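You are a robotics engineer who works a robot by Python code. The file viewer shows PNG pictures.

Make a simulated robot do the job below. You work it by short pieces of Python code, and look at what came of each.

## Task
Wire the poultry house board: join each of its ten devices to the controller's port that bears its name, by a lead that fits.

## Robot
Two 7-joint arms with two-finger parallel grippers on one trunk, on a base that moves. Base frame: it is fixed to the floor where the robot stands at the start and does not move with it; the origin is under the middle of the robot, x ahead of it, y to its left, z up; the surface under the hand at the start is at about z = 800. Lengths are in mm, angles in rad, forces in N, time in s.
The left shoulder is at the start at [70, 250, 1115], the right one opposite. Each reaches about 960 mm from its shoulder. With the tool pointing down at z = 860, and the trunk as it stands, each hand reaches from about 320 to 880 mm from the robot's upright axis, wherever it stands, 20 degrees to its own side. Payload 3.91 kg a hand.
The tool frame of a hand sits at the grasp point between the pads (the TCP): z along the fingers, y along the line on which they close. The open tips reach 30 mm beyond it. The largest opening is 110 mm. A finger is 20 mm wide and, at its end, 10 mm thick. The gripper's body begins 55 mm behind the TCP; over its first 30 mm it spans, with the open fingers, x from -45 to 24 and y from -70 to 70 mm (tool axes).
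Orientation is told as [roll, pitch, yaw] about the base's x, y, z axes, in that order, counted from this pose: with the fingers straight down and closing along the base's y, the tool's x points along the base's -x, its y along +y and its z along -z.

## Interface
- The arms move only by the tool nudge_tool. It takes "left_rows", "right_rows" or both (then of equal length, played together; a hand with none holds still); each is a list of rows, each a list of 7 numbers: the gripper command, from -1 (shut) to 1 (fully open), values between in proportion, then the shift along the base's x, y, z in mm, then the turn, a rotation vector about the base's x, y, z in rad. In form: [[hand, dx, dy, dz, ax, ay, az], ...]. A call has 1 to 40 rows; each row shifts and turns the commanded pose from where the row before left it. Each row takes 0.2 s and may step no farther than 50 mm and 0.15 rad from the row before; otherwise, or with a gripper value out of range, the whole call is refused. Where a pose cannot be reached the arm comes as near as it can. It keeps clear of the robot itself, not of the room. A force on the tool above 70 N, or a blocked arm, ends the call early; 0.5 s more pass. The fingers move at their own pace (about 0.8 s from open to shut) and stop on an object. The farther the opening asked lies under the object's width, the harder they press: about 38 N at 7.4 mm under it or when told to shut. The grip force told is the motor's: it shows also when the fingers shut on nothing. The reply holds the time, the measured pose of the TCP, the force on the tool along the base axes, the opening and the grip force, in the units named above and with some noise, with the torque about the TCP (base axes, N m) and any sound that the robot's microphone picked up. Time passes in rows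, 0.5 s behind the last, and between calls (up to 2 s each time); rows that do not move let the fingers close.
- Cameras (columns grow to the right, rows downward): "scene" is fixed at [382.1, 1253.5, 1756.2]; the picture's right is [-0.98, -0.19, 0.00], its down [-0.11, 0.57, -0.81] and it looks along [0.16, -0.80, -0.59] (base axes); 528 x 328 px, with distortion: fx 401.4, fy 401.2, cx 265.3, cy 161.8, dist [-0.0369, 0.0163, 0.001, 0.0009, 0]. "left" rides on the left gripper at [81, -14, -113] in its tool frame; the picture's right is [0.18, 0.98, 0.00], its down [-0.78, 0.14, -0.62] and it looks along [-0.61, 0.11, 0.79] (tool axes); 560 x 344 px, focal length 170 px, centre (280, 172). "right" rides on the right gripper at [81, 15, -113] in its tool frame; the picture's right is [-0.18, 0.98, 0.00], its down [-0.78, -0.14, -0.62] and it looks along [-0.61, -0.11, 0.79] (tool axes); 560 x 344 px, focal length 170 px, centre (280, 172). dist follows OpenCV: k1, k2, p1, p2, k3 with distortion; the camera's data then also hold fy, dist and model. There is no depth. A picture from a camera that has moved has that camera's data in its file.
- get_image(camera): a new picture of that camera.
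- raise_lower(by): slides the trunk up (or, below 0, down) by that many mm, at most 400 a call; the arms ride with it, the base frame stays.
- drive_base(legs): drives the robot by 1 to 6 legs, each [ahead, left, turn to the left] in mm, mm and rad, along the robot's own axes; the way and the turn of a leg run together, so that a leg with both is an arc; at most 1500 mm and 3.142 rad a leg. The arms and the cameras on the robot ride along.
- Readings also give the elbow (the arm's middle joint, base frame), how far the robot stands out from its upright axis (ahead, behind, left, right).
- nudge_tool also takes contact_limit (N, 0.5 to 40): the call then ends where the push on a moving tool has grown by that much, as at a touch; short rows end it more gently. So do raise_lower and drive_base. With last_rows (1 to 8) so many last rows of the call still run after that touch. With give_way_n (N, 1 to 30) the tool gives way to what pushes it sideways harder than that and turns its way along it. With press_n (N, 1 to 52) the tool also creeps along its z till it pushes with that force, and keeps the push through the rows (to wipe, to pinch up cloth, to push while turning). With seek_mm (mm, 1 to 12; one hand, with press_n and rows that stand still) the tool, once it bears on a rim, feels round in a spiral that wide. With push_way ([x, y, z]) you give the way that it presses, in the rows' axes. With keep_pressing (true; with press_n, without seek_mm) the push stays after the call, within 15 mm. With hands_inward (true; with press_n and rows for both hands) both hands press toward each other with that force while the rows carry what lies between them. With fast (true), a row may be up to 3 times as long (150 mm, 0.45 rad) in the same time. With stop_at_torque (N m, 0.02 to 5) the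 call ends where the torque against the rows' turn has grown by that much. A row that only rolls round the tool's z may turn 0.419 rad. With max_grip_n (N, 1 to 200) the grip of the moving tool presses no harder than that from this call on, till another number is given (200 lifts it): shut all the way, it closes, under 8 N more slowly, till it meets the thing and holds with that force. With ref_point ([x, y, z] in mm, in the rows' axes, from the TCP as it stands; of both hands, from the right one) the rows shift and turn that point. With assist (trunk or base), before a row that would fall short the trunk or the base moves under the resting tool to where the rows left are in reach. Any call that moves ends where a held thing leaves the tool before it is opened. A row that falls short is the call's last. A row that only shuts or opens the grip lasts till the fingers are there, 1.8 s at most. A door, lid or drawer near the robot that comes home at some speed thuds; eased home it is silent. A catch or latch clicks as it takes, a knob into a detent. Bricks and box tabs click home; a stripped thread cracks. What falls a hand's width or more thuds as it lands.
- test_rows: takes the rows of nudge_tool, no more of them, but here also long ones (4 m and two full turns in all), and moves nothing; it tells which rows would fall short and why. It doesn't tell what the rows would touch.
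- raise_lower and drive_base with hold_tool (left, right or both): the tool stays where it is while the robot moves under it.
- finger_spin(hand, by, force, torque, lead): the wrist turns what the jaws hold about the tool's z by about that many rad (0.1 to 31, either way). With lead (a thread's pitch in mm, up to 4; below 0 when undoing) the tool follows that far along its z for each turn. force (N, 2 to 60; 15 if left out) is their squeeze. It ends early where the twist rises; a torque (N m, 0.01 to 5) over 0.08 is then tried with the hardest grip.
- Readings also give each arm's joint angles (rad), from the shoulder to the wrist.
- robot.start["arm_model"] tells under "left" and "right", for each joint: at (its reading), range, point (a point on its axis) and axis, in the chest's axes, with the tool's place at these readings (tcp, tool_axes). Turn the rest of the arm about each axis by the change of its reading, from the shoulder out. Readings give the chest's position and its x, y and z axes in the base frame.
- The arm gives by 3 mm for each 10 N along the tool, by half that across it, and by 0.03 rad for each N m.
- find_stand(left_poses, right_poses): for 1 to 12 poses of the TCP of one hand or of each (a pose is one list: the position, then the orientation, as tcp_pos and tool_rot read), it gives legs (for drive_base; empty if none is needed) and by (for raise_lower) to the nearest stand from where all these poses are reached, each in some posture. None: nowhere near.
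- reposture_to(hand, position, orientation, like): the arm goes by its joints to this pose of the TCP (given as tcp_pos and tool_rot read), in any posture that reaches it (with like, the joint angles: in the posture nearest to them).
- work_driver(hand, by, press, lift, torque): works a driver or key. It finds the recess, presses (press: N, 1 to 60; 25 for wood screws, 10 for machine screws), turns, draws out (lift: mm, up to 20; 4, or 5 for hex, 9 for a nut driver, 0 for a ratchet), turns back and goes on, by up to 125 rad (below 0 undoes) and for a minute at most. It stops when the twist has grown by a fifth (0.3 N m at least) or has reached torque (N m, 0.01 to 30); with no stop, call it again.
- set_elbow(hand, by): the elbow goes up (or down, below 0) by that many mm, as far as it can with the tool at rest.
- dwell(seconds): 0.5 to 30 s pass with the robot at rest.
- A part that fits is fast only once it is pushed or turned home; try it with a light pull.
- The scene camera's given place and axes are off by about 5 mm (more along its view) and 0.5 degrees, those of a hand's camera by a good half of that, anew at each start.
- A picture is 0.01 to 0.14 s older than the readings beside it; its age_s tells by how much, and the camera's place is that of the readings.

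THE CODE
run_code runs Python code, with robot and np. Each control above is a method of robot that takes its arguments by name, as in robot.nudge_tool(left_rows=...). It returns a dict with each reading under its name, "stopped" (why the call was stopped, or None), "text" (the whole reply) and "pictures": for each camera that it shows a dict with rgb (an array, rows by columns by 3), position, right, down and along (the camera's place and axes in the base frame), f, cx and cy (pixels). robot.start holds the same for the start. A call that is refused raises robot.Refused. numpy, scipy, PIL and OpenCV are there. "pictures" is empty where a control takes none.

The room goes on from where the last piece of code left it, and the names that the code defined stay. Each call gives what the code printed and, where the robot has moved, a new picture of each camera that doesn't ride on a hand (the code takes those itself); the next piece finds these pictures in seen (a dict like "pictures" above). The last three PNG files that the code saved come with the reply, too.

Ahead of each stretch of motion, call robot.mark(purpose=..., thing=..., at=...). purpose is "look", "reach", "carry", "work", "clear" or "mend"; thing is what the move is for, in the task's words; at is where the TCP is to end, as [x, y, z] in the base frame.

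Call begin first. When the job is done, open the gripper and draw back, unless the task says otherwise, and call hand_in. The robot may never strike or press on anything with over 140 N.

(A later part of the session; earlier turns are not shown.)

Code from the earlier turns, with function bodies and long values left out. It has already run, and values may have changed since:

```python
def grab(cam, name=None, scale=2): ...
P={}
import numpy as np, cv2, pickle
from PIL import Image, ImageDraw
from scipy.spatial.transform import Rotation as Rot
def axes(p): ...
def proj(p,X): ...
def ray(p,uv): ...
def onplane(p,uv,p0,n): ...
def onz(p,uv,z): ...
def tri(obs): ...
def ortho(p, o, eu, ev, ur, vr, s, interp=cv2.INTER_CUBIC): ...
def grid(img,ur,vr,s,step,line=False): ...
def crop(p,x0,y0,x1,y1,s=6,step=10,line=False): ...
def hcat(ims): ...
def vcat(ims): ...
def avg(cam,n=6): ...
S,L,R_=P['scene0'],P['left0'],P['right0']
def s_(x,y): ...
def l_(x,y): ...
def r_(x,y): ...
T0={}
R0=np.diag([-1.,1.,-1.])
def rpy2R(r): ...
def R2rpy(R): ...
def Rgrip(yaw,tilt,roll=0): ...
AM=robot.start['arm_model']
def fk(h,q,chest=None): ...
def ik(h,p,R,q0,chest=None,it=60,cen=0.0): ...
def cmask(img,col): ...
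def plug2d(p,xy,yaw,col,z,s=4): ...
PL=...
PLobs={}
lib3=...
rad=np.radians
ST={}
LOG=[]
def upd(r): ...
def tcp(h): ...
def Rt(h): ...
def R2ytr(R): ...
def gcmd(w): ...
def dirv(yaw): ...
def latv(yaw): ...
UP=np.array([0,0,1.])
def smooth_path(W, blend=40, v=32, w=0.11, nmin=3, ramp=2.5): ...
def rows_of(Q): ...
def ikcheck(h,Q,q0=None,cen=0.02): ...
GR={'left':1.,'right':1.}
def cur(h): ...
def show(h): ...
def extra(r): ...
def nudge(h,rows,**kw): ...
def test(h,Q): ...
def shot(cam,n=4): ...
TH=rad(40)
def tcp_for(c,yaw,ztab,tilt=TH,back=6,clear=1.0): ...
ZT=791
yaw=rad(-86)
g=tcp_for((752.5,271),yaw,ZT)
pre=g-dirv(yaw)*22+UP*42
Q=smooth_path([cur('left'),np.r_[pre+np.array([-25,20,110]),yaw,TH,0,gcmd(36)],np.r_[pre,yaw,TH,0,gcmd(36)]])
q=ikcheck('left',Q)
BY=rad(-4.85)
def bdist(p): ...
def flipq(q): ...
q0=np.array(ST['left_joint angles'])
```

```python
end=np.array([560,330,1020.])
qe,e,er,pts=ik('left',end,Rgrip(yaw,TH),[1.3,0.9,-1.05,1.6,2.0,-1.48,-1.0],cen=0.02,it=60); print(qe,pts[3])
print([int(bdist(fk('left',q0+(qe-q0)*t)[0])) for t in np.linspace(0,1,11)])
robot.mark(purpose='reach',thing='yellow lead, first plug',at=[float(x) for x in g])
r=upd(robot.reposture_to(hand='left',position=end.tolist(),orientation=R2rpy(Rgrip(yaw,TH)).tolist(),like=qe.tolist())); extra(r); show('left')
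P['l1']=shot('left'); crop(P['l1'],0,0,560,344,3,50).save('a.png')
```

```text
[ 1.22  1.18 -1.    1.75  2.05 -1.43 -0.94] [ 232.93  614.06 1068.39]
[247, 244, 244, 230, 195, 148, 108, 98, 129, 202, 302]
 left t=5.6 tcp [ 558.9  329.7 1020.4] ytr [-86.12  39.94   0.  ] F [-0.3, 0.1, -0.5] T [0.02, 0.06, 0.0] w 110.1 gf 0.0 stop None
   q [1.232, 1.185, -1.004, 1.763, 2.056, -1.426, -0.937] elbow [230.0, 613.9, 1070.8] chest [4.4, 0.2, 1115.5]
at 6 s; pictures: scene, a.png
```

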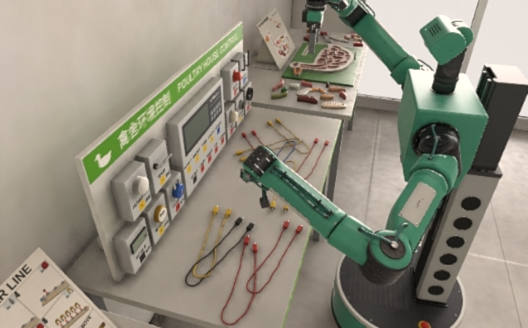

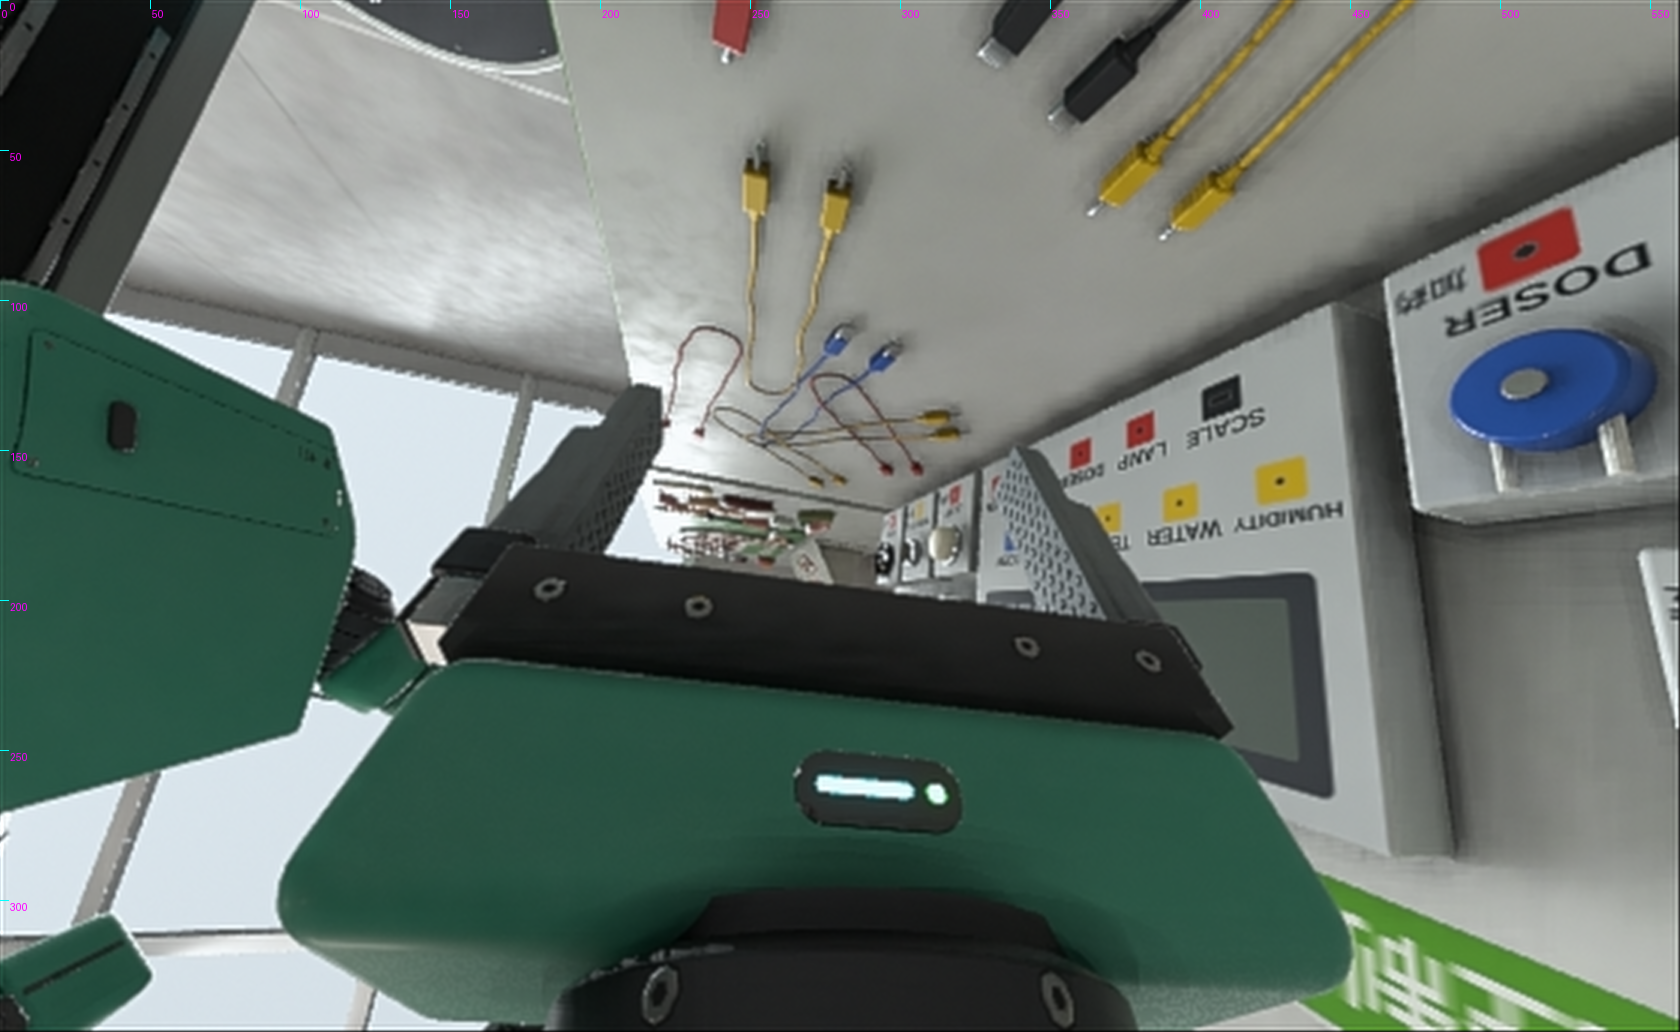

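```python
lib4 = r'''
from scipy.optimize import least_squares
from scipy.special import erf
CAL={c:np.zeros(8) for c in ['scene','left','right']}
def cal(p,x=None):
    x=CAL[p['cam']] if x is None else x
    q=dict(p); A=axes(p)
    q['position']=p['position']+x[:3]@A
    A2=Rot.from_rotvec(x[3:6]).as_matrix()@A
    q['right'],q['down'],q['along']=A2
    q['cx']=p['cx']+x[6]; q['cy']=p['cy']+x[7]
    return q
COL={'hum':'y','water':'y','temp':'y','amm':'y','modem':'b','scale':'k','lamp':'r','doser':'r','fan':'r','siren':'r'}
def sockfit(p,X,col,s=3,half=13.5,W=21):
    # fit a coloured square in the rectified face; returns the pixel of its middle
    q=cal(p); eu=latv(BY); X=np.array(X,float)
    uv=proj(q,X+np.array([a*eu*16+b*UP*16 for a in(-1,1) for b in(-1,1)]))
    H,Wd=p['rgb'].shape[:2]
    if (uv<2).any() or (uv[:,0]>Wd-3).any() or (uv[:,1]>H-3).any(): return None
    for it in range(2):
        im=ortho(q,X,eu,UP,(W,-W),(W,-W),s,cv2.INTER_LINEAR).astype(np.float32)
        r,g,b=im[...,0],im[...,1],im[...,2]
        m={'y':(r+g)/2-b,'r':r-(g+b)/2,'b':b-(r+g)/2,'k':-(r+g+b)/3}[col]
        u=W-np.arange(m.shape[1])/s; U,V=np.meshgrid(u,u)
        def mod(x):
            cu,cv_,hu,hv,su,sv,a,b0=x
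            return b0+a*0.25*(erf((U-cu+hu)/su)-erf((U-cu-hu)/su))*(erf((V-cv_+hv)/sv)-erf((V-cv_-hv)/sv))
        wt=((np.abs(U)>8)|(np.abs(V)>5.5))*1.0
        if col=='k': wt*=(V<17)*(U>-17)
        lo,hi=np.percentile(m,20),np.percentile(m,85)
        if hi-lo<8: return None
        f=least_squares(lambda x:((mod(x)-m)*wt).ravel()[::2],[0,0,half,half,2,2,hi-lo,lo],loss='soft_l1',f_scale=0.1*(hi-lo))
        x=f.x; X=X+eu*x[0]+UP*x[1]
        if np.abs(x[:2]).max()>14: return None
    rms=np.sqrt(np.mean(f.fun**2))/abs(x[6])
    return dict(uv=proj(q,X),X=X,half=x[2:4],blur=x[4:6],rms=rms,im=im)
OBS=[]  # (picture key, landmark, uv, sigma)
def addsock(key,names=None,tol=1.0,quiet=False,rmsmax=0.11):
    global OBS
    p=P[key]; OBS=[o for o in OBS if not(o[0]==key and o[1] in SK and (names is None or o[1] in names))]; ims=[]
    for nm in (names or list(SK)):
        f=sockfit(p,SK[nm],COL[nm[2:]])
        if f is None: continue
        ok=np.abs(f['half']-HALF).max()<tol and f['rms']<rmsmax
        d=f['X']-SK[nm]
        if not quiet: print('  ',key,nm,'ok ' if ok else 'BAD','du %.1f dz %.1f'%(d@latv(BY),d[2]),'half',f['half'],'rms %.2f'%f['rms'])
        if ok: OBS.append((key,nm,f['uv'],0.15 if p['cam']!='scene' else 0.25))
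        im=Image.fromarray(np.clip(f['im'],0,255).astype(np.uint8)); ImageDraw.Draw(im).text((2,2),nm+('' if ok else ' X'),fill=(255,0,255)); ims.append(im)
    return hcat(ims) if ims else Image.new('RGB',(10,10))
'''
open('lib4.py','w').write(lib4); exec(lib4)
P['s1']=shot('scene',6); P['r1']=shot('right',6)
SK={k.replace('valve','doser'):v.copy() for k,v in T0.items()}
SK['d_fan']=SK['d_amm']-latv(BY)*115; SK['d_modem']=SK['d_siren']-latv(BY)*120
HALF=13.5
ims=[addsock(k,tol=2) for k in ['left0','l1','r1','s1']]
vcat(ims).save('a.png')
crop(P['s1'],190,10,300,200,5,10).save('b.png')
```

```text
left0 c_hum ok  du -0.6 dz 1.2 half [13.8  11.64] rms 0.01
   left0 c_water ok  du 0.2 dz 2.0 half [13.92 11.92] rms 0.01
   left0 c_amm ok  du -1.9 dz 2.8 half [11.51 12.62] rms 0.03
   left0 c_modem ok  du 1.1 dz 3.4 half [14.82 13.16] rms 0.05
   left0 c_scale ok  du -0.2 dz 1.3 half [14.06 12.34] rms 0.06
   left0 c_lamp BAD du 3.9 dz 1.4 half [ 7.35 13.14] rms 0.02
   left0 c_fan ok  du 0.3 dz 2.3 half [13.99 12.13] rms 0.04
   left0 c_siren ok  du 0.7 dz 2.6 half [14.07 12.03] rms 0.03
   left0 d_temp BAD du -1.4 dz -7.3 half [13.54  4.97] rms 0.03
   left0 d_water ok  du 0.7 dz 2.1 half [13.6 12.2] rms 0.04
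   left0 d_doser ok  du 0.8 dz 1.3 half [13.92 13.1 ] rms 0.05
   left0 d_lamp ok  du 0.5 dz 3.1 half [14.07 12.56] rms 0.05
   left0 d_amm ok  du 1.7 dz 4.0 half [13.87 12.47] rms 0.05
   left0 d_siren ok  du 2.1 dz 2.2 half [13.95 12.94] rms 0.04
   left0 d_fan ok  du 0.7 dz 3.5 half [13.89 12.7 ] rms 0.06
   l1 c_hum ok  du -2.0 dz 3.5 half [13.88 12.66] rms 0.01
   l1 c_water ok  du -2.0 dz 4.6 half [13.85 12.56] rms 0.01
   l1 c_temp BAD du -0.3 dz 5.3 half [11.28 12.19] rms 0.10
   l1 c_modem BAD du -10.0 dz 9.0 half [12.77 12.63] rms 0.13
   l1 c_scale ok  du -3.0 dz 5.3 half [13.89 12.51] rms 0.03
   l1 c_lamp ok  du -4.0 dz 3.4 half [13.4  12.45] rms 0.02
   l1 c_doser ok  du -3.5 dz 6.4 half [13.51 12.97] rms 0.02
   l1 c_siren BAD du -13.5 dz -1.8 half [9.84 0.82] rms 0.01
   l1 d_doser ok  du -1.5 dz 5.3 half [13.98 12.78] rms 0.02
   l1 d_lamp ok  du -5.3 dz 6.0 half [13.33 13.74] rms 0.04
   l1 d_amm BAD du -5.6 dz 6.7 half [ 8.62 14.52] rms 0.03
   l1 d_fan BAD du -5.4 dz 4.5 half [19.65 13.97] rms 0.09
   r1 c_temp ok  du -0.9 dz -0.0 half [12.2  12.06] rms 0.04
   r1 c_amm BAD du 1.5 dz 0.4 half [13.73 11.46] rms 0.02
   r1 c_modem ok  du 1.6 dz 0.5 half [14.54 12.58] rms 0.02
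   r1 c_doser ok  du 1.2 dz -1.3 half [13.37 12.12] rms 0.04
   r1 c_fan ok  du 1.7 dz 0.5 half [13.53 11.9 ] rms 0.02
   r1 c_siren ok  du 1.7 dz -0.4 half [14.1  11.77] rms 0.02
   r1 d_hum ok  du 5.1 dz -3.6 half [13.08 12.87] rms 0.05
   r1 d_temp ok  du 3.3 dz -1.9 half [13.48 12.62] rms 0.05
   r1 d_scale BAD du 6.3 dz -6.0 half [12.47  1.1 ] rms 0.00
   r1 d_water ok  du 5.6 dz -4.0 half [13.1  12.88] rms 0.09
   r1 d_doser ok  du 3.9 dz -4.2 half [13.78 12.52] rms 0.05
   r1 d_lamp BAD du 1.6 dz 0.9 half [13.65  1.37] rms 0.00
   r1 d_amm ok  du 1.1 dz 1.9 half [13.57 12.36] rms 0.03
   r1 d_siren BAD du 0.9 dz -5.6 half [12.79  0.76] rms 0.00
   r1 d_fan BAD du 9.8 dz 2.6 half [ 7.26 14.41] rms 0.05
   r1 d_modem BAD du -0.3 dz 0.6 half [14.36 11.15] rms 0.04
   s1 c_hum ok  du -1.2 dz -1.1 half [14.22 13.08] rms 0.07
   s1 c_water ok  du -2.3 dz -1.8 half [13.21 12.82] rms 0.07
   s1 c_temp ok  du -1.3 dz -0.6 half [14.81 12.93] rms 0.08
   s1 c_amm ok  du -1.8 dz -2.9 half [13.91 13.5 ] rms 0.09
   s1 c_modem BAD du -2.7 dz -3.8 half [12.71 15.76] rms 0.06
   s1 c_scale ok  du -2.5 dz -0.3 half [14.73 13.95] rms 0.06
   s1 c_lamp ok  du -1.0 dz -1.0 half [14.46 13.05] rms 0.10
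   s1 c_doser BAD du -1.8 dz -1.5 half [15.63 13.3 ] rms 0.09
   s1 c_fan ok  du -2.6 dz -3.7 half [14.98 12.97] rms 0.11
   s1 c_siren BAD du -3.3 dz -4.3 half [16.34 14.33] rms 0.10
   s1 d_hum ok  du 1.8 dz 3.6 half [13.9  12.73] rms 0.05
   s1 d_temp ok  du 1.8 dz 2.3 half [13.5  12.52] rms 0.05
   s1 d_scale ok  du 2.3 dz 7.4 half [13.33 12.27] rms 0.08
   s1 d_water ok  du 1.5 dz 5.4 half [13.88 12.68] rms 0.07
   s1 d_doser ok  du -0.1 dz 2.3 half [13.47 13.01] rms 0.05
   s1 d_lamp BAD du -5.2 dz -6.0 half [17.43 14.88] rms 0.11
   s1 d_amm BAD du -2.1 dz -6.4 half [16.62 13.21] rms 0.18
   s1 d_siren BAD du -7.2 dz -10.7 half [16.33 14.3 ] rms 0.09
   s1 d_fan BAD du -6.1 dz -10.2 half [19.38 13.41] rms 0.16
   s1 d_modem BAD du -11.2 dz -12.3 half [15.82 17.47] rms 0.04
at 6 s; pictures: b.png
```

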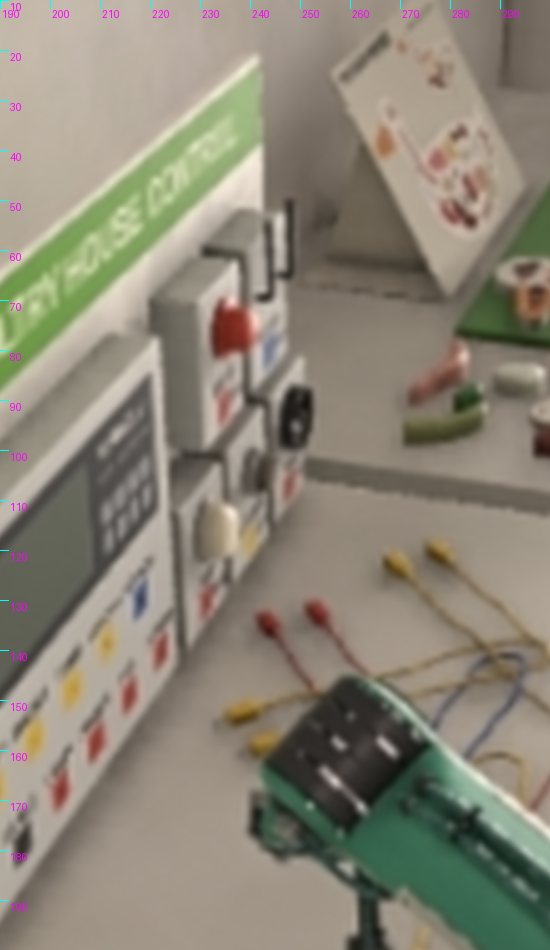

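```python
lib5 = r'''
HALF=np.array([13.85,12.6])
NAMES=list(SK)
ROWS=[['c_hum','c_water','c_temp','c_amm','c_modem'],['c_scale','c_lamp','c_doser','c_fan','c_siren'],['d_scale','d_water','d_doser','d_lamp','d_amm','d_fan'],['d_hum','d_temp','d_siren','d_modem']]
LM={}     # free landmarks
TOOLOBS=[] # (picture key, point in tool frame, uv, sigma)
DIRECT={}  # socket -> measured place of the hole
POSE={}
def pcal(key):
    p=P[key]; x=CAL[p['cam']].copy()
    if key in POSE: x[:6]+=POSE[key]
    return cal(p,x)
def ba(verbose=True):
    global BY,B0
    keys=sorted({o[0] for o in OBS}); cams=['scene','left','right']; lms=sorted({o[1] for o in OBS if o[1] in LM})
    hk=[k for k in keys if P[k]['cam']!='scene']
    O=np.array([845.,119,0])
    x0=np.r_[np.concatenate([CAL[c] for c in cams]),BY,np.mean([(SK[n]-O)@dirv(BY) for n in NAMES]),np.concatenate([[(SK[n]-O)@latv(BY),SK[n][2]] for n in NAMES]),np.concatenate([LM[k] for k in lms]) if lms else [],np.concatenate([POSE.get(k,np.zeros(6)) for k in hk])]
    by={k:[o for o in OBS if o[0]==k] for k in keys}
    def unpack(x):
        C={c:x[8*i:8*i+8] for i,c in enumerate(cams)}; yaw,d=x[24:26]; uz=x[26:66].reshape(-1,2)
        X={n:O+dirv(yaw)*d+latv(yaw)*uz[i,0]+UP*uz[i,1] for i,n in enumerate(NAMES)}
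        j=66
        for k in lms: X[k]=x[j:j+3]; j+=3
        PO={}
        for k in hk: PO[k]=x[j:j+6]; j+=6
        return C,yaw,d,dict(zip(NAMES,uz)),X,PO
    def res(x,det=False):
        C,yaw,d,uz,X,PO=unpack(x); out=[]; dd={}
        for k in keys:
            c=C[P[k]['cam']].copy()
            if k in PO: c[:6]+=PO[k]
            q=cal(P[k],c); e=proj(q,np.array([X[o[1]] for o in by[k]]))-np.array([o[2] for o in by[k]])
            dd[k]=e; out.append((e/np.array([o[3] for o in by[k]])[:,None]).ravel())
        if det: return dd
        for k,pt,uv,sg in TOOLOBS:
            p=P[k]; out.append((proj(cal(p,C[p['cam']]),p['tcp']+p['R']@pt)-uv)/sg)
        for c in cams:
            out.append(C[c]/(np.r_[6,6,10,.01,.01,.01,.7,.7] if c=='scene' else np.r_[3,3,3,.005,.005,.005,.5,.5]))
        for k in hk: out.append(PO[k]/np.r_[.25,.25,.25,.001,.001,.001])
        for r in ROWS:
            z=np.array([uz[n][1] for n in r]); out.append((z-z.mean())/0.1)
        for r in ROWS[:2]:
            u=np.array([uz[n][0] for n in r]); out.append(np.diff(u,2)/0.15)
        for r in (ROWS[2][:3],ROWS[2][3:]):
            u=np.array([uz[n][0] for n in r]); out.append(np.diff(u,2)/0.3)
        out.append(np.array([(uz['d_scale'][0]-uz['d_doser'][0])-(uz['d_lamp'][0]-uz['d_fan'][0]),(uz['d_hum'][0]-uz['d_temp'][0])-(uz['d_siren'][0]-uz['d_modem'][0])])/0.5)
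        for n,(Xm,sg) in DIRECT.items():
            e=X[n]-Xm; out.append(np.array([e@dirv(yaw),e@latv(yaw),e[2]])/sg)
        out.append((x[26:66]-x0[26:66])/30)
        return np.concatenate(out)
    f=least_squares(res,x0,loss='soft_l1',f_scale=1.5,x_scale='jac',max_nfev=40)
    C,yaw,d,uz,X,PO=unpack(f.x); CAL.update({c:C[c].copy() for c in cams}); BY=yaw; POSE.update(PO)
    for n in NAMES: SK[n]=X[n]
    for k in lms: LM[k]=X[k].copy()
    if verbose:
        sd=np.sqrt(np.diag(np.linalg.pinv(f.jac.T@f.jac)))
        for i,c in enumerate(cams): print(c,'t',C[c][:3],'r deg',np.degrees(C[c][3:6]),'c',C[c][6:],'sd',sd[8*i:8*i+3])
        print('yaw %.2f d %.2f'%(np.degrees(yaw),d),'sd d',sd[25].round(2),'sd uz',sd[26:28])
        for r in ROWS: print([(n,uz[n].round(1).tolist()) for n in r])
        print({k:round(float(np.sqrt((e**2).mean())),2) for k,e in res(f.x,True).items()})
'''
open('lib5.py','w').write(lib5); exec(lib5)
OBS=[]
for k in ['left0','l1','r1']: addsock(k,tol=0.9,quiet=True)
addsock('s1',tol=1.2,quiet=True)
print(len(OBS))
for k,o in PLobs.items():
    if k[:2] in('R4',) or k=='Y3b': continue
    LM[k]=tri(o)[0]
    for p,uv in o: OBS.append(({id(S):'scene0',id(L):'left0',id(R_):'right0'}[id(p)],k,uv,0.4))
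ba()
print(LM)
crop(P['l1'],315,0,435,90,12,10).save('a.png')
crop(P['l1'],230,0,310,135,9,10).save('b.png')
```

```text
36
scene t [ 0.39  6.66 -4.36] r deg [-0.48 -0.04  0.58] c [-0.03  0.07] sd [3.89 3.38 4.98]
left t [-1.35 -1.55 -0.65] r deg [0.   0.   0.06] c [-0.46 -0.28] sd [1.89 2.11 1.38]
right t [1.95 0.53 0.58] r deg [-0.01  0.03 -0.17] c [-0.23 -0.14] sd [2.5  2.22 2.05]
yaw -4.95 d -2.18 sd d 1.35 sd uz [1.48 2.34]
[('c_hum', [102.3, 933.4]), ('c_water', [34.5, 933.4]), ('c_temp', [-33.2, 933.4]), ('c_amm', [-100.9, 933.4]), ('c_modem', [-168.7, 933.4])]
[('c_scale', [68.2, 863.6]), ('c_lamp', [0.3, 863.6]), ('c_doser', [-67.6, 863.6]), ('c_fan', [-135.5, 863.6]), ('c_siren', [-203.3, 863.6])]
[('d_scale', [438.4, 850.5]), ('d_water', [323.7, 850.5]), ('d_doser', [209.1, 850.5]), ('d_lamp', [-310.0, 850.5]), ('d_amm', [-424.7, 850.5]), ('d_fan', [-539.3, 850.5])]
[('d_hum', [388.9, 1010.1]), ('d_temp', [269.6, 1010.1]), ('d_siren', [-369.8, 1010.1]), ('d_modem', [-489.2, 1010.1])]
{'l1': 0.04, 'left0': 0.09, 'r1': 0.07, 'right0': 0.09, 's1': 0.06, 'scene0': 0.11}
{'Y1a': array([750.58, 271.57, 803.4 ]), 'Y1b': array([703.73, 273.7 , 803.26]), 'Ka': array([658.64, 308.65, 803.59]), 'Kb': array([614.4 , 325.59, 803.33]), 'R1a': array([610.61, 388.65, 804.21]), 'R1b': array([576.7 , 414.41, 804.09]), 'R2a': array([498.36, 292.37, 804.8 ]), 'R2b': array([452.59, 303.95, 803.98]), 'Y4a': array([559.35, 199.69, 805.07]), 'Y4b': array([511.66, 199.36, 804.89]), 'Ba': array([634.69,  42.17, 806.3 ]), 'Bb': array([589.07,  54.13, 806.41]), 'Y2a': array([759.54, -93.54, 803.79]), 'Y2b': array([729.25, -54.66, 802.8 ]), 'R3a': array([ 773.34, -237.94,  804.68]), 'R3b': array([ 733.91, -265.1 ,  804.92]), 'Y3a': array([ 679.82, -365.96,  804.17])}
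at 6 s; pictures: a.png, b.png
```

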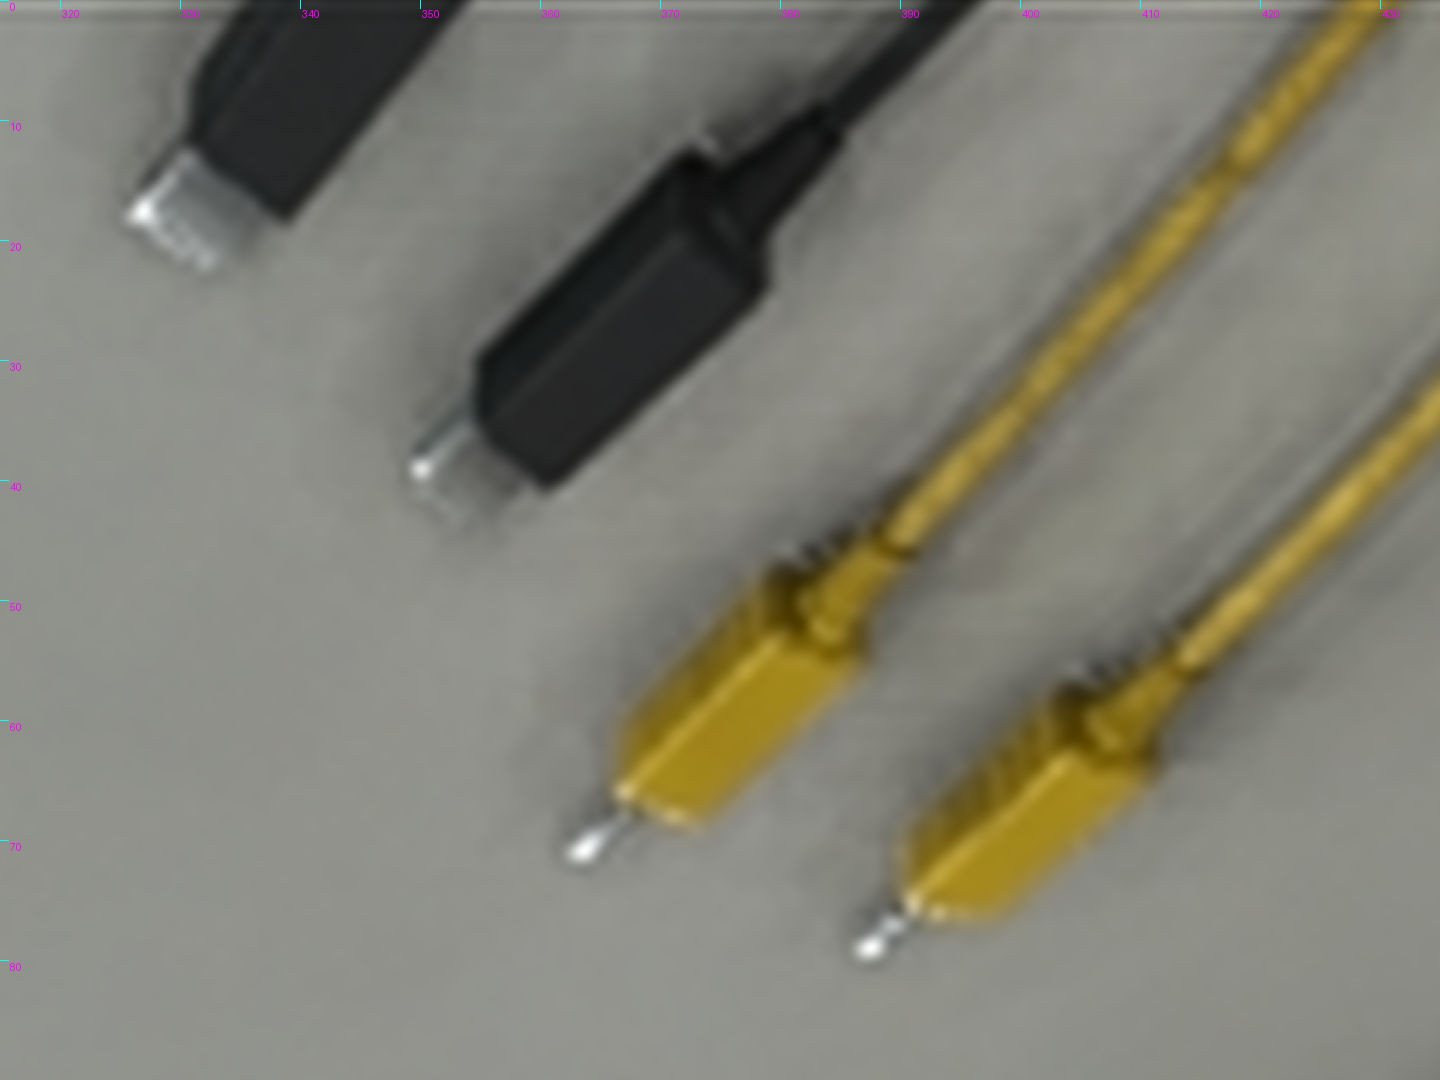

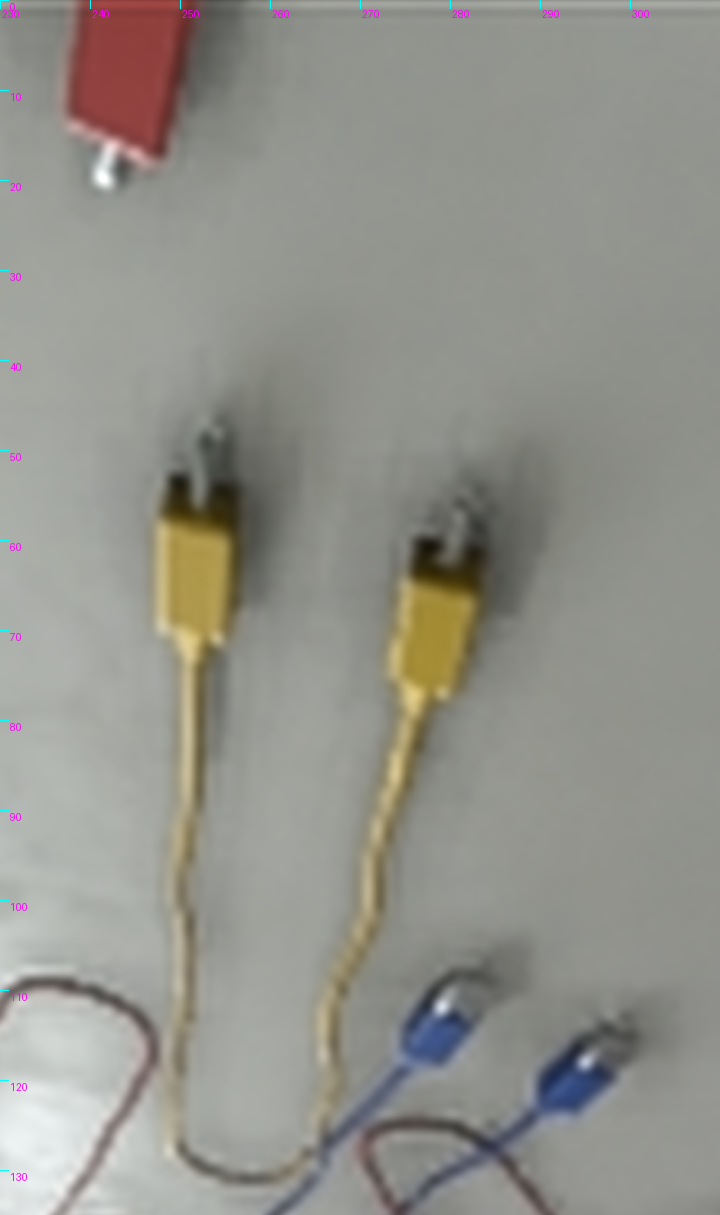

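```python
ZT=799.5
yaw=rad(-86); g=tcp_for((750.6,271.5),yaw,ZT); pre=g-dirv(yaw)*18+UP*36
Q=smooth_path([cur('left'),np.r_[pre+np.array([-20,12,55]),yaw,TH,0,gcmd(36)],np.r_[pre,yaw,TH,0,gcmd(36)]])
print(len(Q),pre); ikcheck('left',Q); t=test('left',Q); print(t.keys())
```

```text
12 [748.12 307.04 865.91]
 ik left worst 0.0 q [ 1.2   0.69 -1.09  0.99  1.88 -1.41 -1.32] elbow [ 371.  492. 1010.] wrist [ 736.  429. 1015.]
 test: every row is in reach
dict_keys(['stopped', 'text', 'every row is in reach', 'pictures'])
at 6 s; pictures: scene
```

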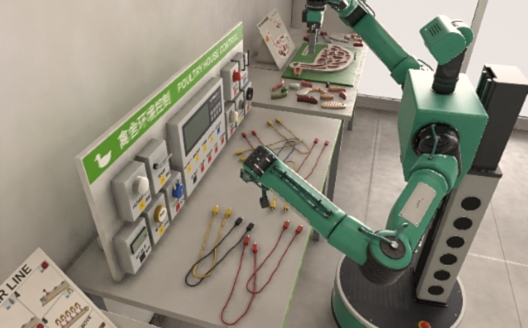

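```python
p=pcal('l1'); Rr=p['R']
def totool(p,X): return (np.asarray(X)-p['tcp'])@p['R']
for uv in [(93,300),(451,317),(147,222),(411,246),(170,182),(392,209),(146,215),(411,242)]:
    print(uv,[totool(p,onplane(p,uv,p['tcp']+Rr@np.array([xx,0,0]),Rr[:,0])) for xx in (18,24)])
for uv in [(219.7,129.3),(339,150),(211.5,128)]:
    print(uv,totool(p,onplane(p,uv,p['tcp']+Rr@np.array([10,0,0]),Rr[:,0])))
X,e=tri([(pcal('l1'),(508.3,127.7)),(pcal('left0'),(1430/5,80+452/5))]); print(X,e,(SK['d_doser']-X)@dirv(BY))
X,e=tri([(pcal('s1'),(190+225/5,10+530/5)),(pcal('r1'),(200+383/5,140+178/5))]); print(X,e,(SK['d_doser']-X)@dirv(BY))
def handpts(t,R):
    pts=[(x,y,z) for x in(-24,24) for y in np.linspace(-74,74,5) for z in(-55,-85,-120)]+[(-45,y,z) for y in(-30,0,30) for z in(-75,-120)]
    return t+np.array(pts)@R.T
H=handpts(g,Rgrip(yaw,TH)); d=(SK['d_doser']-H)@dirv(BY); i=np.argsort(d)[:4]; print(d[i],H[i])
```

```text
(93, 300) [array([ 18.  , -55.59, -97.11]), array([ 24.  , -51.85, -98.52])]
(451, 317) [array([ 18.  ,  59.21, -96.59]), array([ 24.  ,  52.49, -98.04])]
(147, 222) [array([ 18.  , -56.18, -71.51]), array([ 24.  , -52.38, -75.25])]
(411, 246) [array([ 18.  ,  61.31, -70.1 ]), array([ 24.  ,  54.39, -73.96])]
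(170, 182) [array([ 18.  , -58.78, -48.08]), array([ 24.  , -54.75, -53.95])]
(392, 209) [array([ 18.  ,  64.4 , -47.15]), array([ 24.  ,  57.21, -53.11])]
(146, 215) [array([ 18.  , -58.34, -68.4 ]), array([ 24.  , -54.35, -72.42])]
(411, 242) [array([ 18.  ,  62.78, -67.91]), array([ 24.  ,  55.74, -71.98])]
(219.7, 129.3) [ 10.   -56.73  33.72]
(339, 150) [10.   57.57 31.28]
(211.5, 128) [ 10.   -63.98  33.64]
[839.   330.21 922.48] [[0.4, 0.1], [-0.1, -0.1]] 22.016872160336998
[ 796.13 -187.14  925.83] [[-0.2, -0.1], [0.0, -0.2]] 20.09599915458119
[37.3  40.3  43.02 43.8 ] [[822.01 311.17 887.47]
 [820.66 330.41 910.45]
 [819.44 347.85 856.61]
 [819.09 352.85 937.26]]
at 6 s; pictures: none, as the robot has not moved
```

```python
nudge('left',rows_of(Q)); show('left')
P['l2']=shot('left'); crop(P['l2'],0,0,560,344,3,50).save('a.png'); crop(P['l2'],230,70,340,190,8,10).save('b.png')
```

```text
>> left joints allow a turn about the tool's z of: [1.571, -4.363]
 left t=8.6 tcp [749.2 306.1 865.2] ytr [-86.    40.22   0.  ] F [-0.3, 0.1, -0.7] T [0.01, -0.03, 0.0] w 36.1 gf 0.1 stop None
   q [1.194, 0.688, -1.075, 0.986, 1.868, -1.414, -1.325] elbow [370.6, 494.1, 1005.3] chest [4.7, 1.0, 1115.2]
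at 9 s; pictures: scene, a.png, b.png
```

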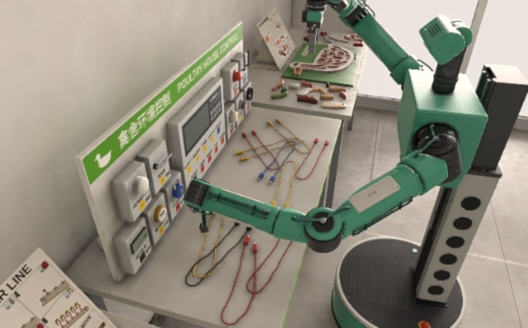

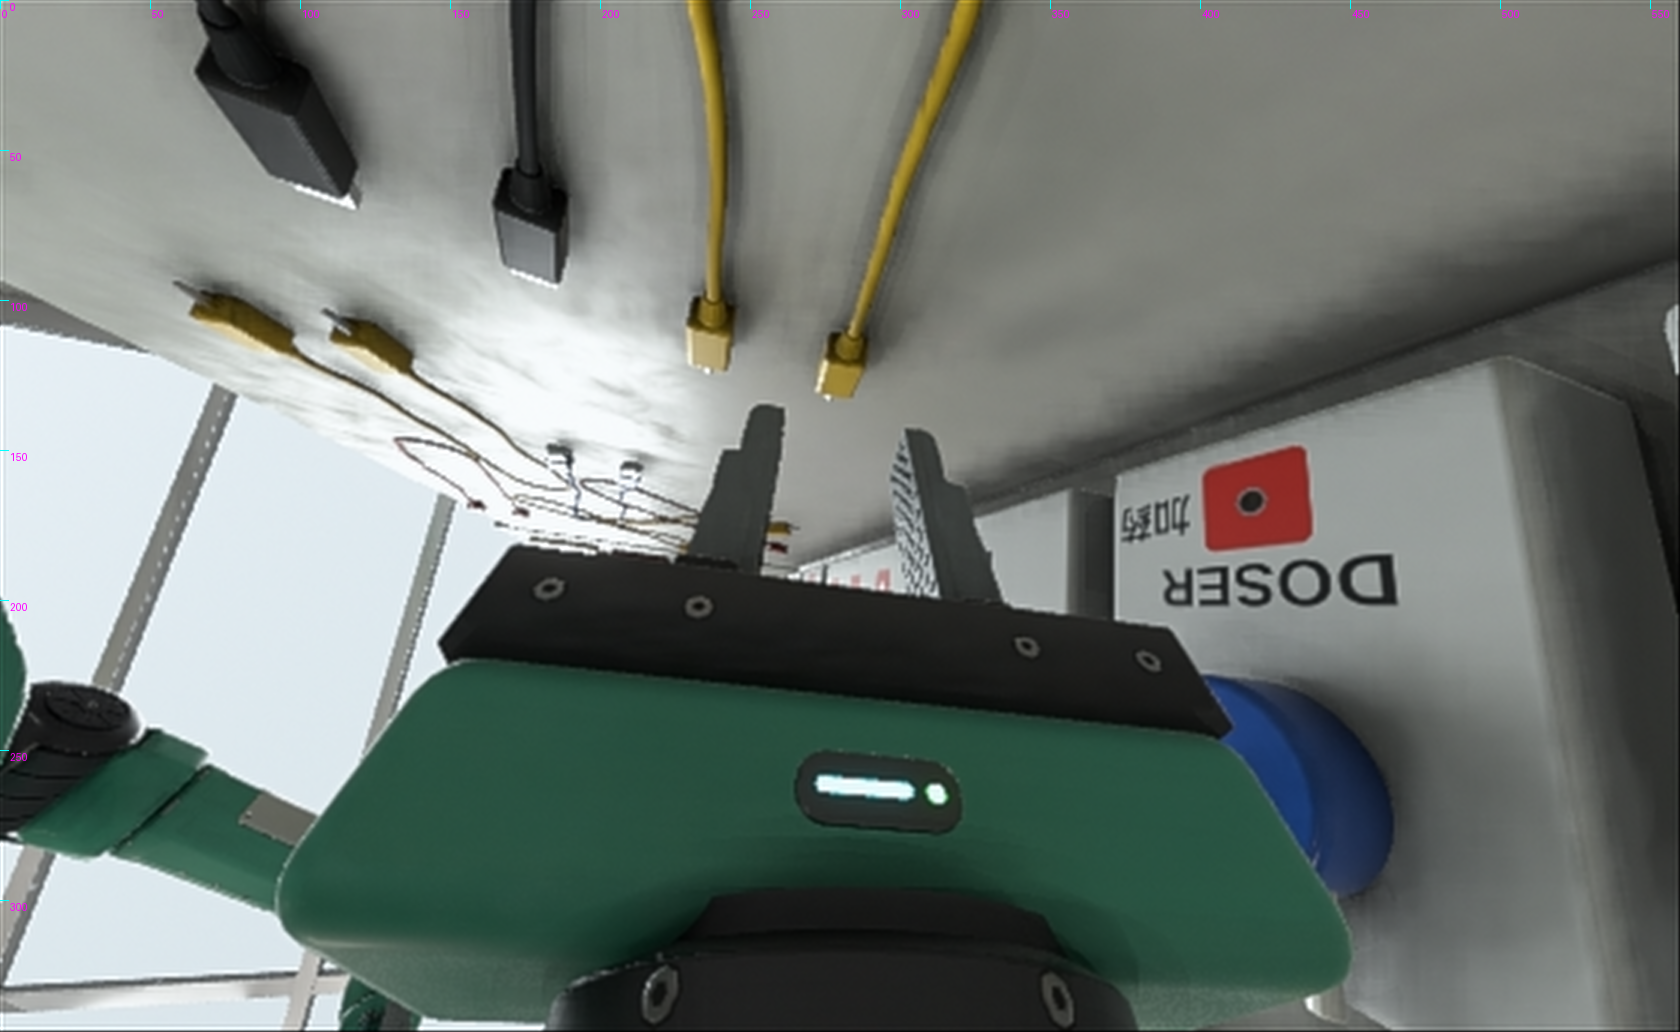

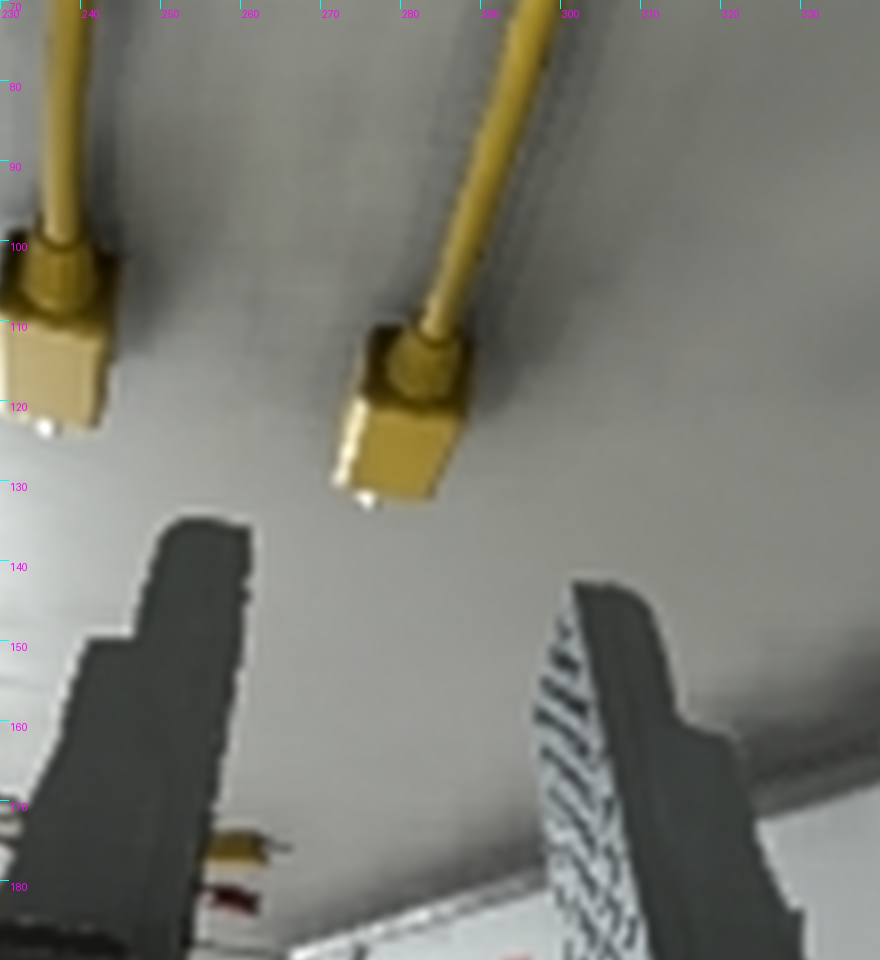

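```python
lib6 = r'''
from scipy.spatial import ConvexHull
DIM={'y':[26,14,11.],'k':[26,15,11.],'r':[28,15,13.],'b':[26,17,11.]}
def softmask(img,col,sel=None):
    f=img.astype(np.float32); r,g,b=f[...,0],f[...,1],f[...,2]; s=(r+g+b)/3+25
    if col=='y': return ((r+g)/2-b)/s
    if col=='r': return (r-(g+b)/2)/s
    if col=='b': return (b-(r+g)/2)/s
    if col=='k': return -np.log(s)
def plugpts(c,Rp,dim):
    L,W,H=dim; ch=0.8
    box=[(a*L/2,b*(W/2-ch*e),h*(H/2-ch*(1-e))) for a in(-1,1) for b in(-1,1) for h in(-1,1) for e in(0,1)]
    t=np.linspace(0,2*np.pi,10,endpoint=False)
    cone=[(-L/2,4.6*np.cos(a),4.6*np.sin(a)) for a in t]+[(-L/2-12,2.8*np.cos(a),2.8*np.sin(a)) for a in t]
    cab=[(-L/2-xx,2*np.cos(a),2*np.sin(a)) for a in t for xx in(10,24)]
    return [c+np.array(v)@Rp.T for v in(box,cone,cab)]
def sdist(uv,G):
    eq=ConvexHull(uv).equations; return (G@eq[:,:2].T+eq[:,2]).max(1)
def Rplug(yaw,pitch=0,roll=0): return Rot.from_euler('ZYX',[yaw,-pitch,roll]).as_matrix()
def sil_setup(p,c,Rp,col,marg=5):
    b,co,cb=[proj(p,v) for v in plugpts(c,Rp,DIM[col])]
    H,W=p['rgb'].shape[:2]; lo=np.maximum(np.floor(np.r_[b,co].min(0))-marg,0).astype(int); hi=np.minimum(np.ceil(np.r_[b,co].max(0))+marg,[W-1,H-1]).astype(int)
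    U,V=np.meshgrid(np.arange(lo[0],hi[0]+1),np.arange(lo[1],hi[1]+1)); G=np.c_[U.ravel(),V.ravel()]
    sb=sdist(b,G); k=sb<marg; G=G[k]; sb=sb[k]
    m=softmask(p['rgb'][G[:,1],G[:,0]],col)
    bg=np.percentile(m[sb>1],45); fg=np.percentile(m[sb<-0.5],35) if (sb<-0.5).sum()>3 else m.max()
    return G,np.clip((m-bg)/(fg-bg+1e-6),0,1)
def sil_res(p,su,c,Rp,dim,blur):
    G,m=su; sd=np.min([sdist(proj(p,v),G) for v in plugpts(c,Rp,dim)],0)
    return 0.5-0.5*erf(sd/blur)-m
BLUR={'left':0.9,'right':1.6,'scene':1.4}
def plugfit(ps,xy,yaw,col,zt=None,freez=False,freedim=False,yawsd=None):
    zt=ZT if zt is None else zt
    x=np.r_[xy[0],xy[1],yaw,zt,DIM[col]]; idx=[0,1,2]+([3] if freez else [])+([4,5,6] if freedim else [])
    for it,bm in enumerate([2.5,1,1]):
        cen=lambda x:np.array([x[0],x[1],x[3]+x[6]/2])
        sus=[sil_setup(p,cen(x),Rplug(x[2]),col,8 if it==0 else 4) for p in ps]
        def res(y):
            z=x.copy(); z[idx]=y
            return np.concatenate([sil_res(p,su,cen(z),Rplug(z[2]),z[4:],BLUR[p['cam']]*bm) for p,su in zip(ps,sus)]+[[0 if yawsd is None else 0.3*(z[2]-yaw)/yawsd]])
        f=least_squares(res,x[idx],x_scale=np.array([1,1,.05,1,1,1,1])[idx],loss='soft_l1',f_scale=0.3,max_nfev=25); x[idx]=f.x
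    return x,float(np.sqrt(np.mean(f.fun**2)))
def overlay(p,c,Rp,col,s=8,w=24,extra_pts=None,dim=None):
    u=proj(p,c); x0,y0=int(u[0]-w),int(u[1]-w); im=crop(p,x0,y0,x0+2*w,y0+2*w,s,10); d=ImageDraw.Draw(im)
    L,W,H=DIM[col] if dim is None else dim
    V=np.array([(a*L/2,b*W/2,h*H/2) for a in(-1,1) for b in(-1,1) for h in(-1,1)]); uv=(proj(p,c+V@Rp.T)-[x0,y0])*s
    for i in range(8):
        for j in range(i):
            if bin(i^j).count('1')==1: d.line([tuple(uv[i]),tuple(uv[j])],fill=(0,255,255))
    if extra_pts is not None:
        for e in extra_pts:
            a=(proj(p,e)-[x0,y0])*s; d.line([(a[0]-5,a[1]),(a[0]+5,a[1])],fill=(255,0,255)); d.line([(a[0],a[1]-5),(a[0],a[1]+5)],fill=(255,0,255))
    return im
'''
open('lib6.py','w').write(lib6); exec(lib6)
print(addsock('l2',['d_doser'],tol=1.5))
ims=[]
for k in ['Y1a','Y1b','Ka','Y4a','Y4b']:
    col=k[0].lower(); ps=[pcal(n) for n in ['left0','l1','l2']]
    x,e=plugfit(ps,LM[k][:2],rad(PL[k][2]),col,freez=True,freedim=True); print(k,x,np.degrees(x[2]),e)
    if k in('Y1a','Ka'): ims.append(hcat([overlay(p,np.array([x[0],x[1],x[3]+x[6]/2]),Rplug(x[2]),col,dim=x[4:]) for p in ps]))
vcat(ims).save('a.png')
hcat([crop(P['l1'],200,120,230,150,14,5),crop(P['l1'],325,140,355,170,14,5),crop(P['l2'],242,125,272,155,14,5),crop(P['l2'],290,130,320,160,14,5)]).save('b.png')
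```

```text
l2 d_doser ok  du 0.2 dz -0.9 half [13.81 12.78] rms 0.03
<PIL.Image.Image image mode=RGB size=126x126 at 0x7FA1B8BECD70>
Y1a [750.83 269.    -1.52 797.84  25.94  12.89  11.13] -86.88990233296057 0.09465441933128715
Y1b [703.39 271.96  -1.62 798.12  27.12  13.71  10.69] -92.79914475675993 0.10155831674583855
Ka [660.25 313.45  -1.92 800.26  38.46  15.2    0.8 ] -110.037396439364 0.33805446076004203
Y4a [558.87 202.21   1.58 797.72  23.17  14.46  10.32] 90.76701297260554 0.18139380312777753
Y4b [510.86 201.79   1.59 798.17  22.97  14.67   9.86] 91.32987414339529 0.1526510743661757
at 9 s; pictures: a.png, b.png
```

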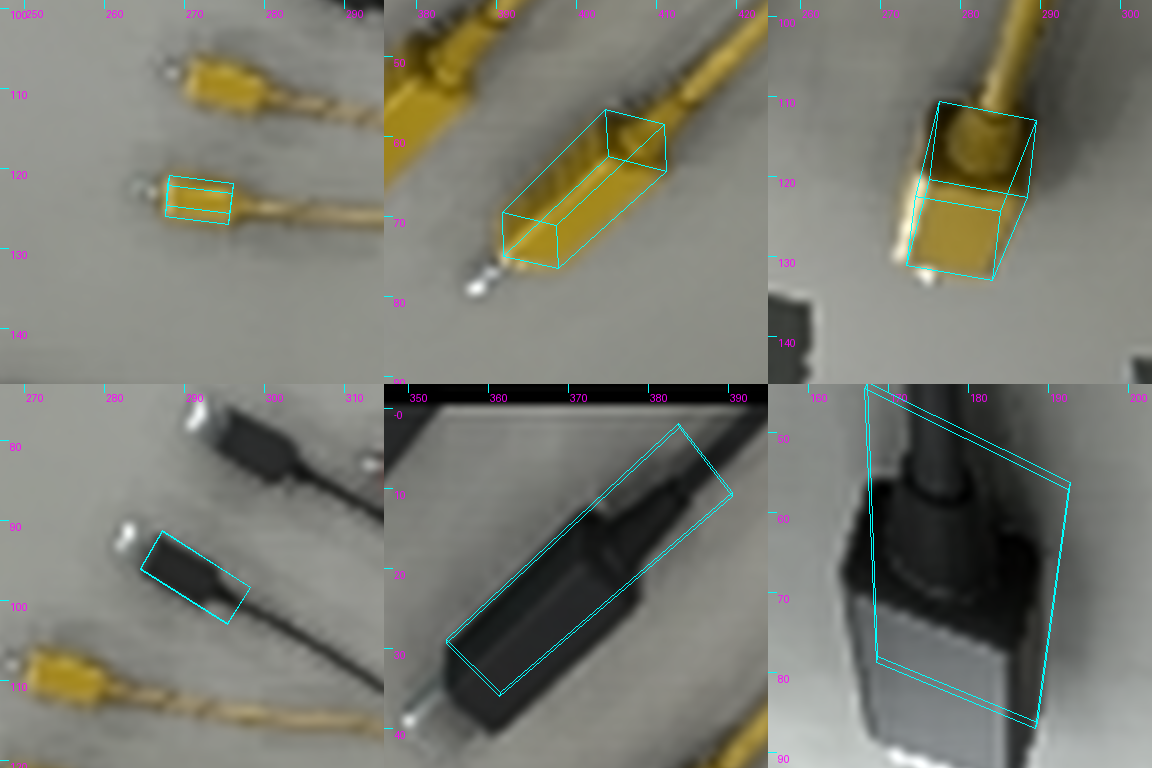

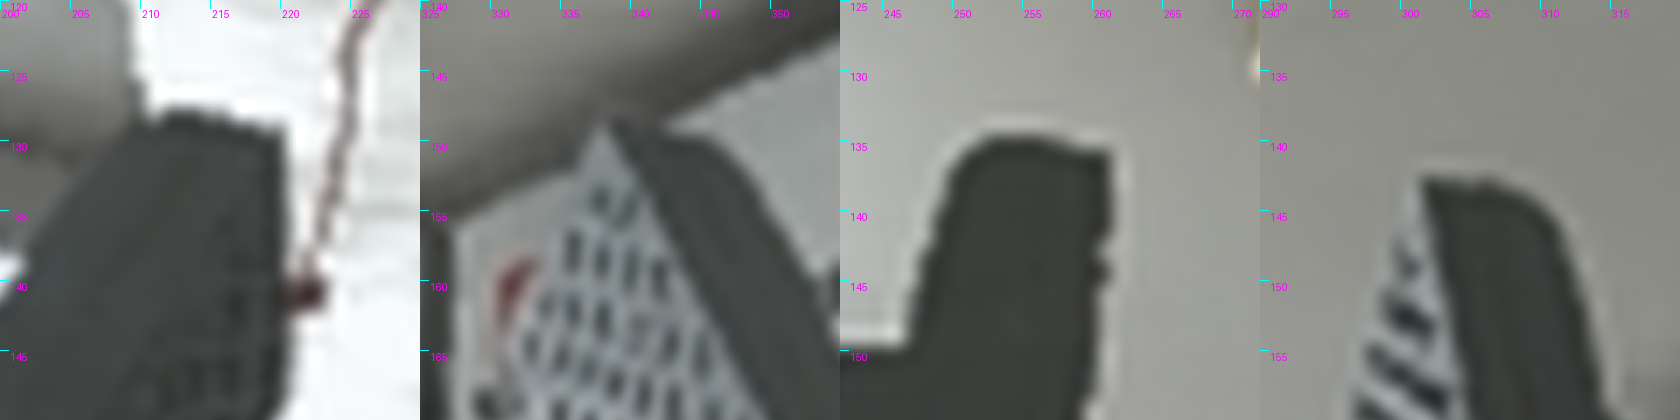

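```python
TOOLOBS[:]=[('l1',np.array([10,-56.05,30]),np.array([220.4,129.1]),0.6),('l1',np.array([10,56.05,30]),np.array([338.0,148.2]),0.6),
 ('l2',np.array([10,-19.05,30]),np.array([261.5,135.4]),0.6),('l2',np.array([10,19.05,30]),np.array([301.4,142.4]),0.6)]
ba()
for k,pt,uv,sg in TOOLOBS: print(proj(cal(P[k]),P[k]['tcp']+P[k]['R']@pt)-uv)
DIM['y']=[26,14,11.]
for k in ['Y1a','Y1b','Y4a','Y4b']:
    ps=[pcal(n) for n in ['left0','l1','l2']]
    x,e=plugfit(ps,LM[k][:2],rad(PL[k][2]),'y',freez=True); print(k,x,np.degrees(x[2]),e)
```

```text
scene t [ 0.15  5.62 -6.78] r deg [-0.49 -0.03  0.58] c [-0.04  0.08] sd [3.73 3.17 3.52]
left t [-1.61  1.02 -1.94] r deg [-0.02 -0.02  0.07] c [-0.58 -0.14] sd [0.48 0.41 0.86]
right t [ 1.78  1.75 -0.63] r deg [ 0.02 -0.01 -0.17] c [-0.18 -0.15] sd [2.13 2.03 1.79]
yaw -4.93 d -1.44 sd d 0.78 sd uz [0.9  0.61]
[('c_hum', [102.7, 935.2]), ('c_water', [34.9, 935.2]), ('c_temp', [-32.9, 935.2]), ('c_amm', [-100.7, 935.2]), ('c_modem', [-168.5, 935.2])]
[('c_scale', [68.6, 865.2]), ('c_lamp', [0.6, 865.2]), ('c_doser', [-67.3, 865.2]), ('c_fan', [-135.3, 865.2]), ('c_siren', [-203.2, 865.2])]
[('d_scale', [439.2, 852.1]), ('d_water', [324.4, 852.1]), ('d_doser', [209.7, 852.1]), ('d_lamp', [-310.0, 852.1]), ('d_amm', [-424.7, 852.1]), ('d_fan', [-539.4, 852.1])]
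[('d_hum', [389.7, 1012.0]), ('d_temp', [270.1, 1012.0]), ('d_siren', [-369.7, 1012.0]), ('d_modem', [-489.2, 1012.0])]
{'l1': 0.05, 'l2': 0.02, 'left0': 0.09, 'r1': 0.08, 'right0': 0.09, 's1': 0.06, 'scene0': 0.11}
[-0.41 -0.24]
[-0.46 -0.03]
[0.28 0.48]
[0.4  0.05]
Y1a [751.07 269.27  -1.51 800.01  26.    14.    11.  ] -86.43262037571267 0.10498966644477865
Y1b [703.41 272.45  -1.62 800.25  26.    14.    11.  ] -92.94941312850236 0.09873838067284985
Y4a [559.04 202.5    1.58 800.12  26.    14.    11.  ] 90.34788972563958 0.19217301753239777
Y4b [510.97 201.29   1.6  800.33  26.    14.    11.  ] 91.55033035749302 0.17711937074455705
at 9 s; pictures: none, as the robot has not moved
```

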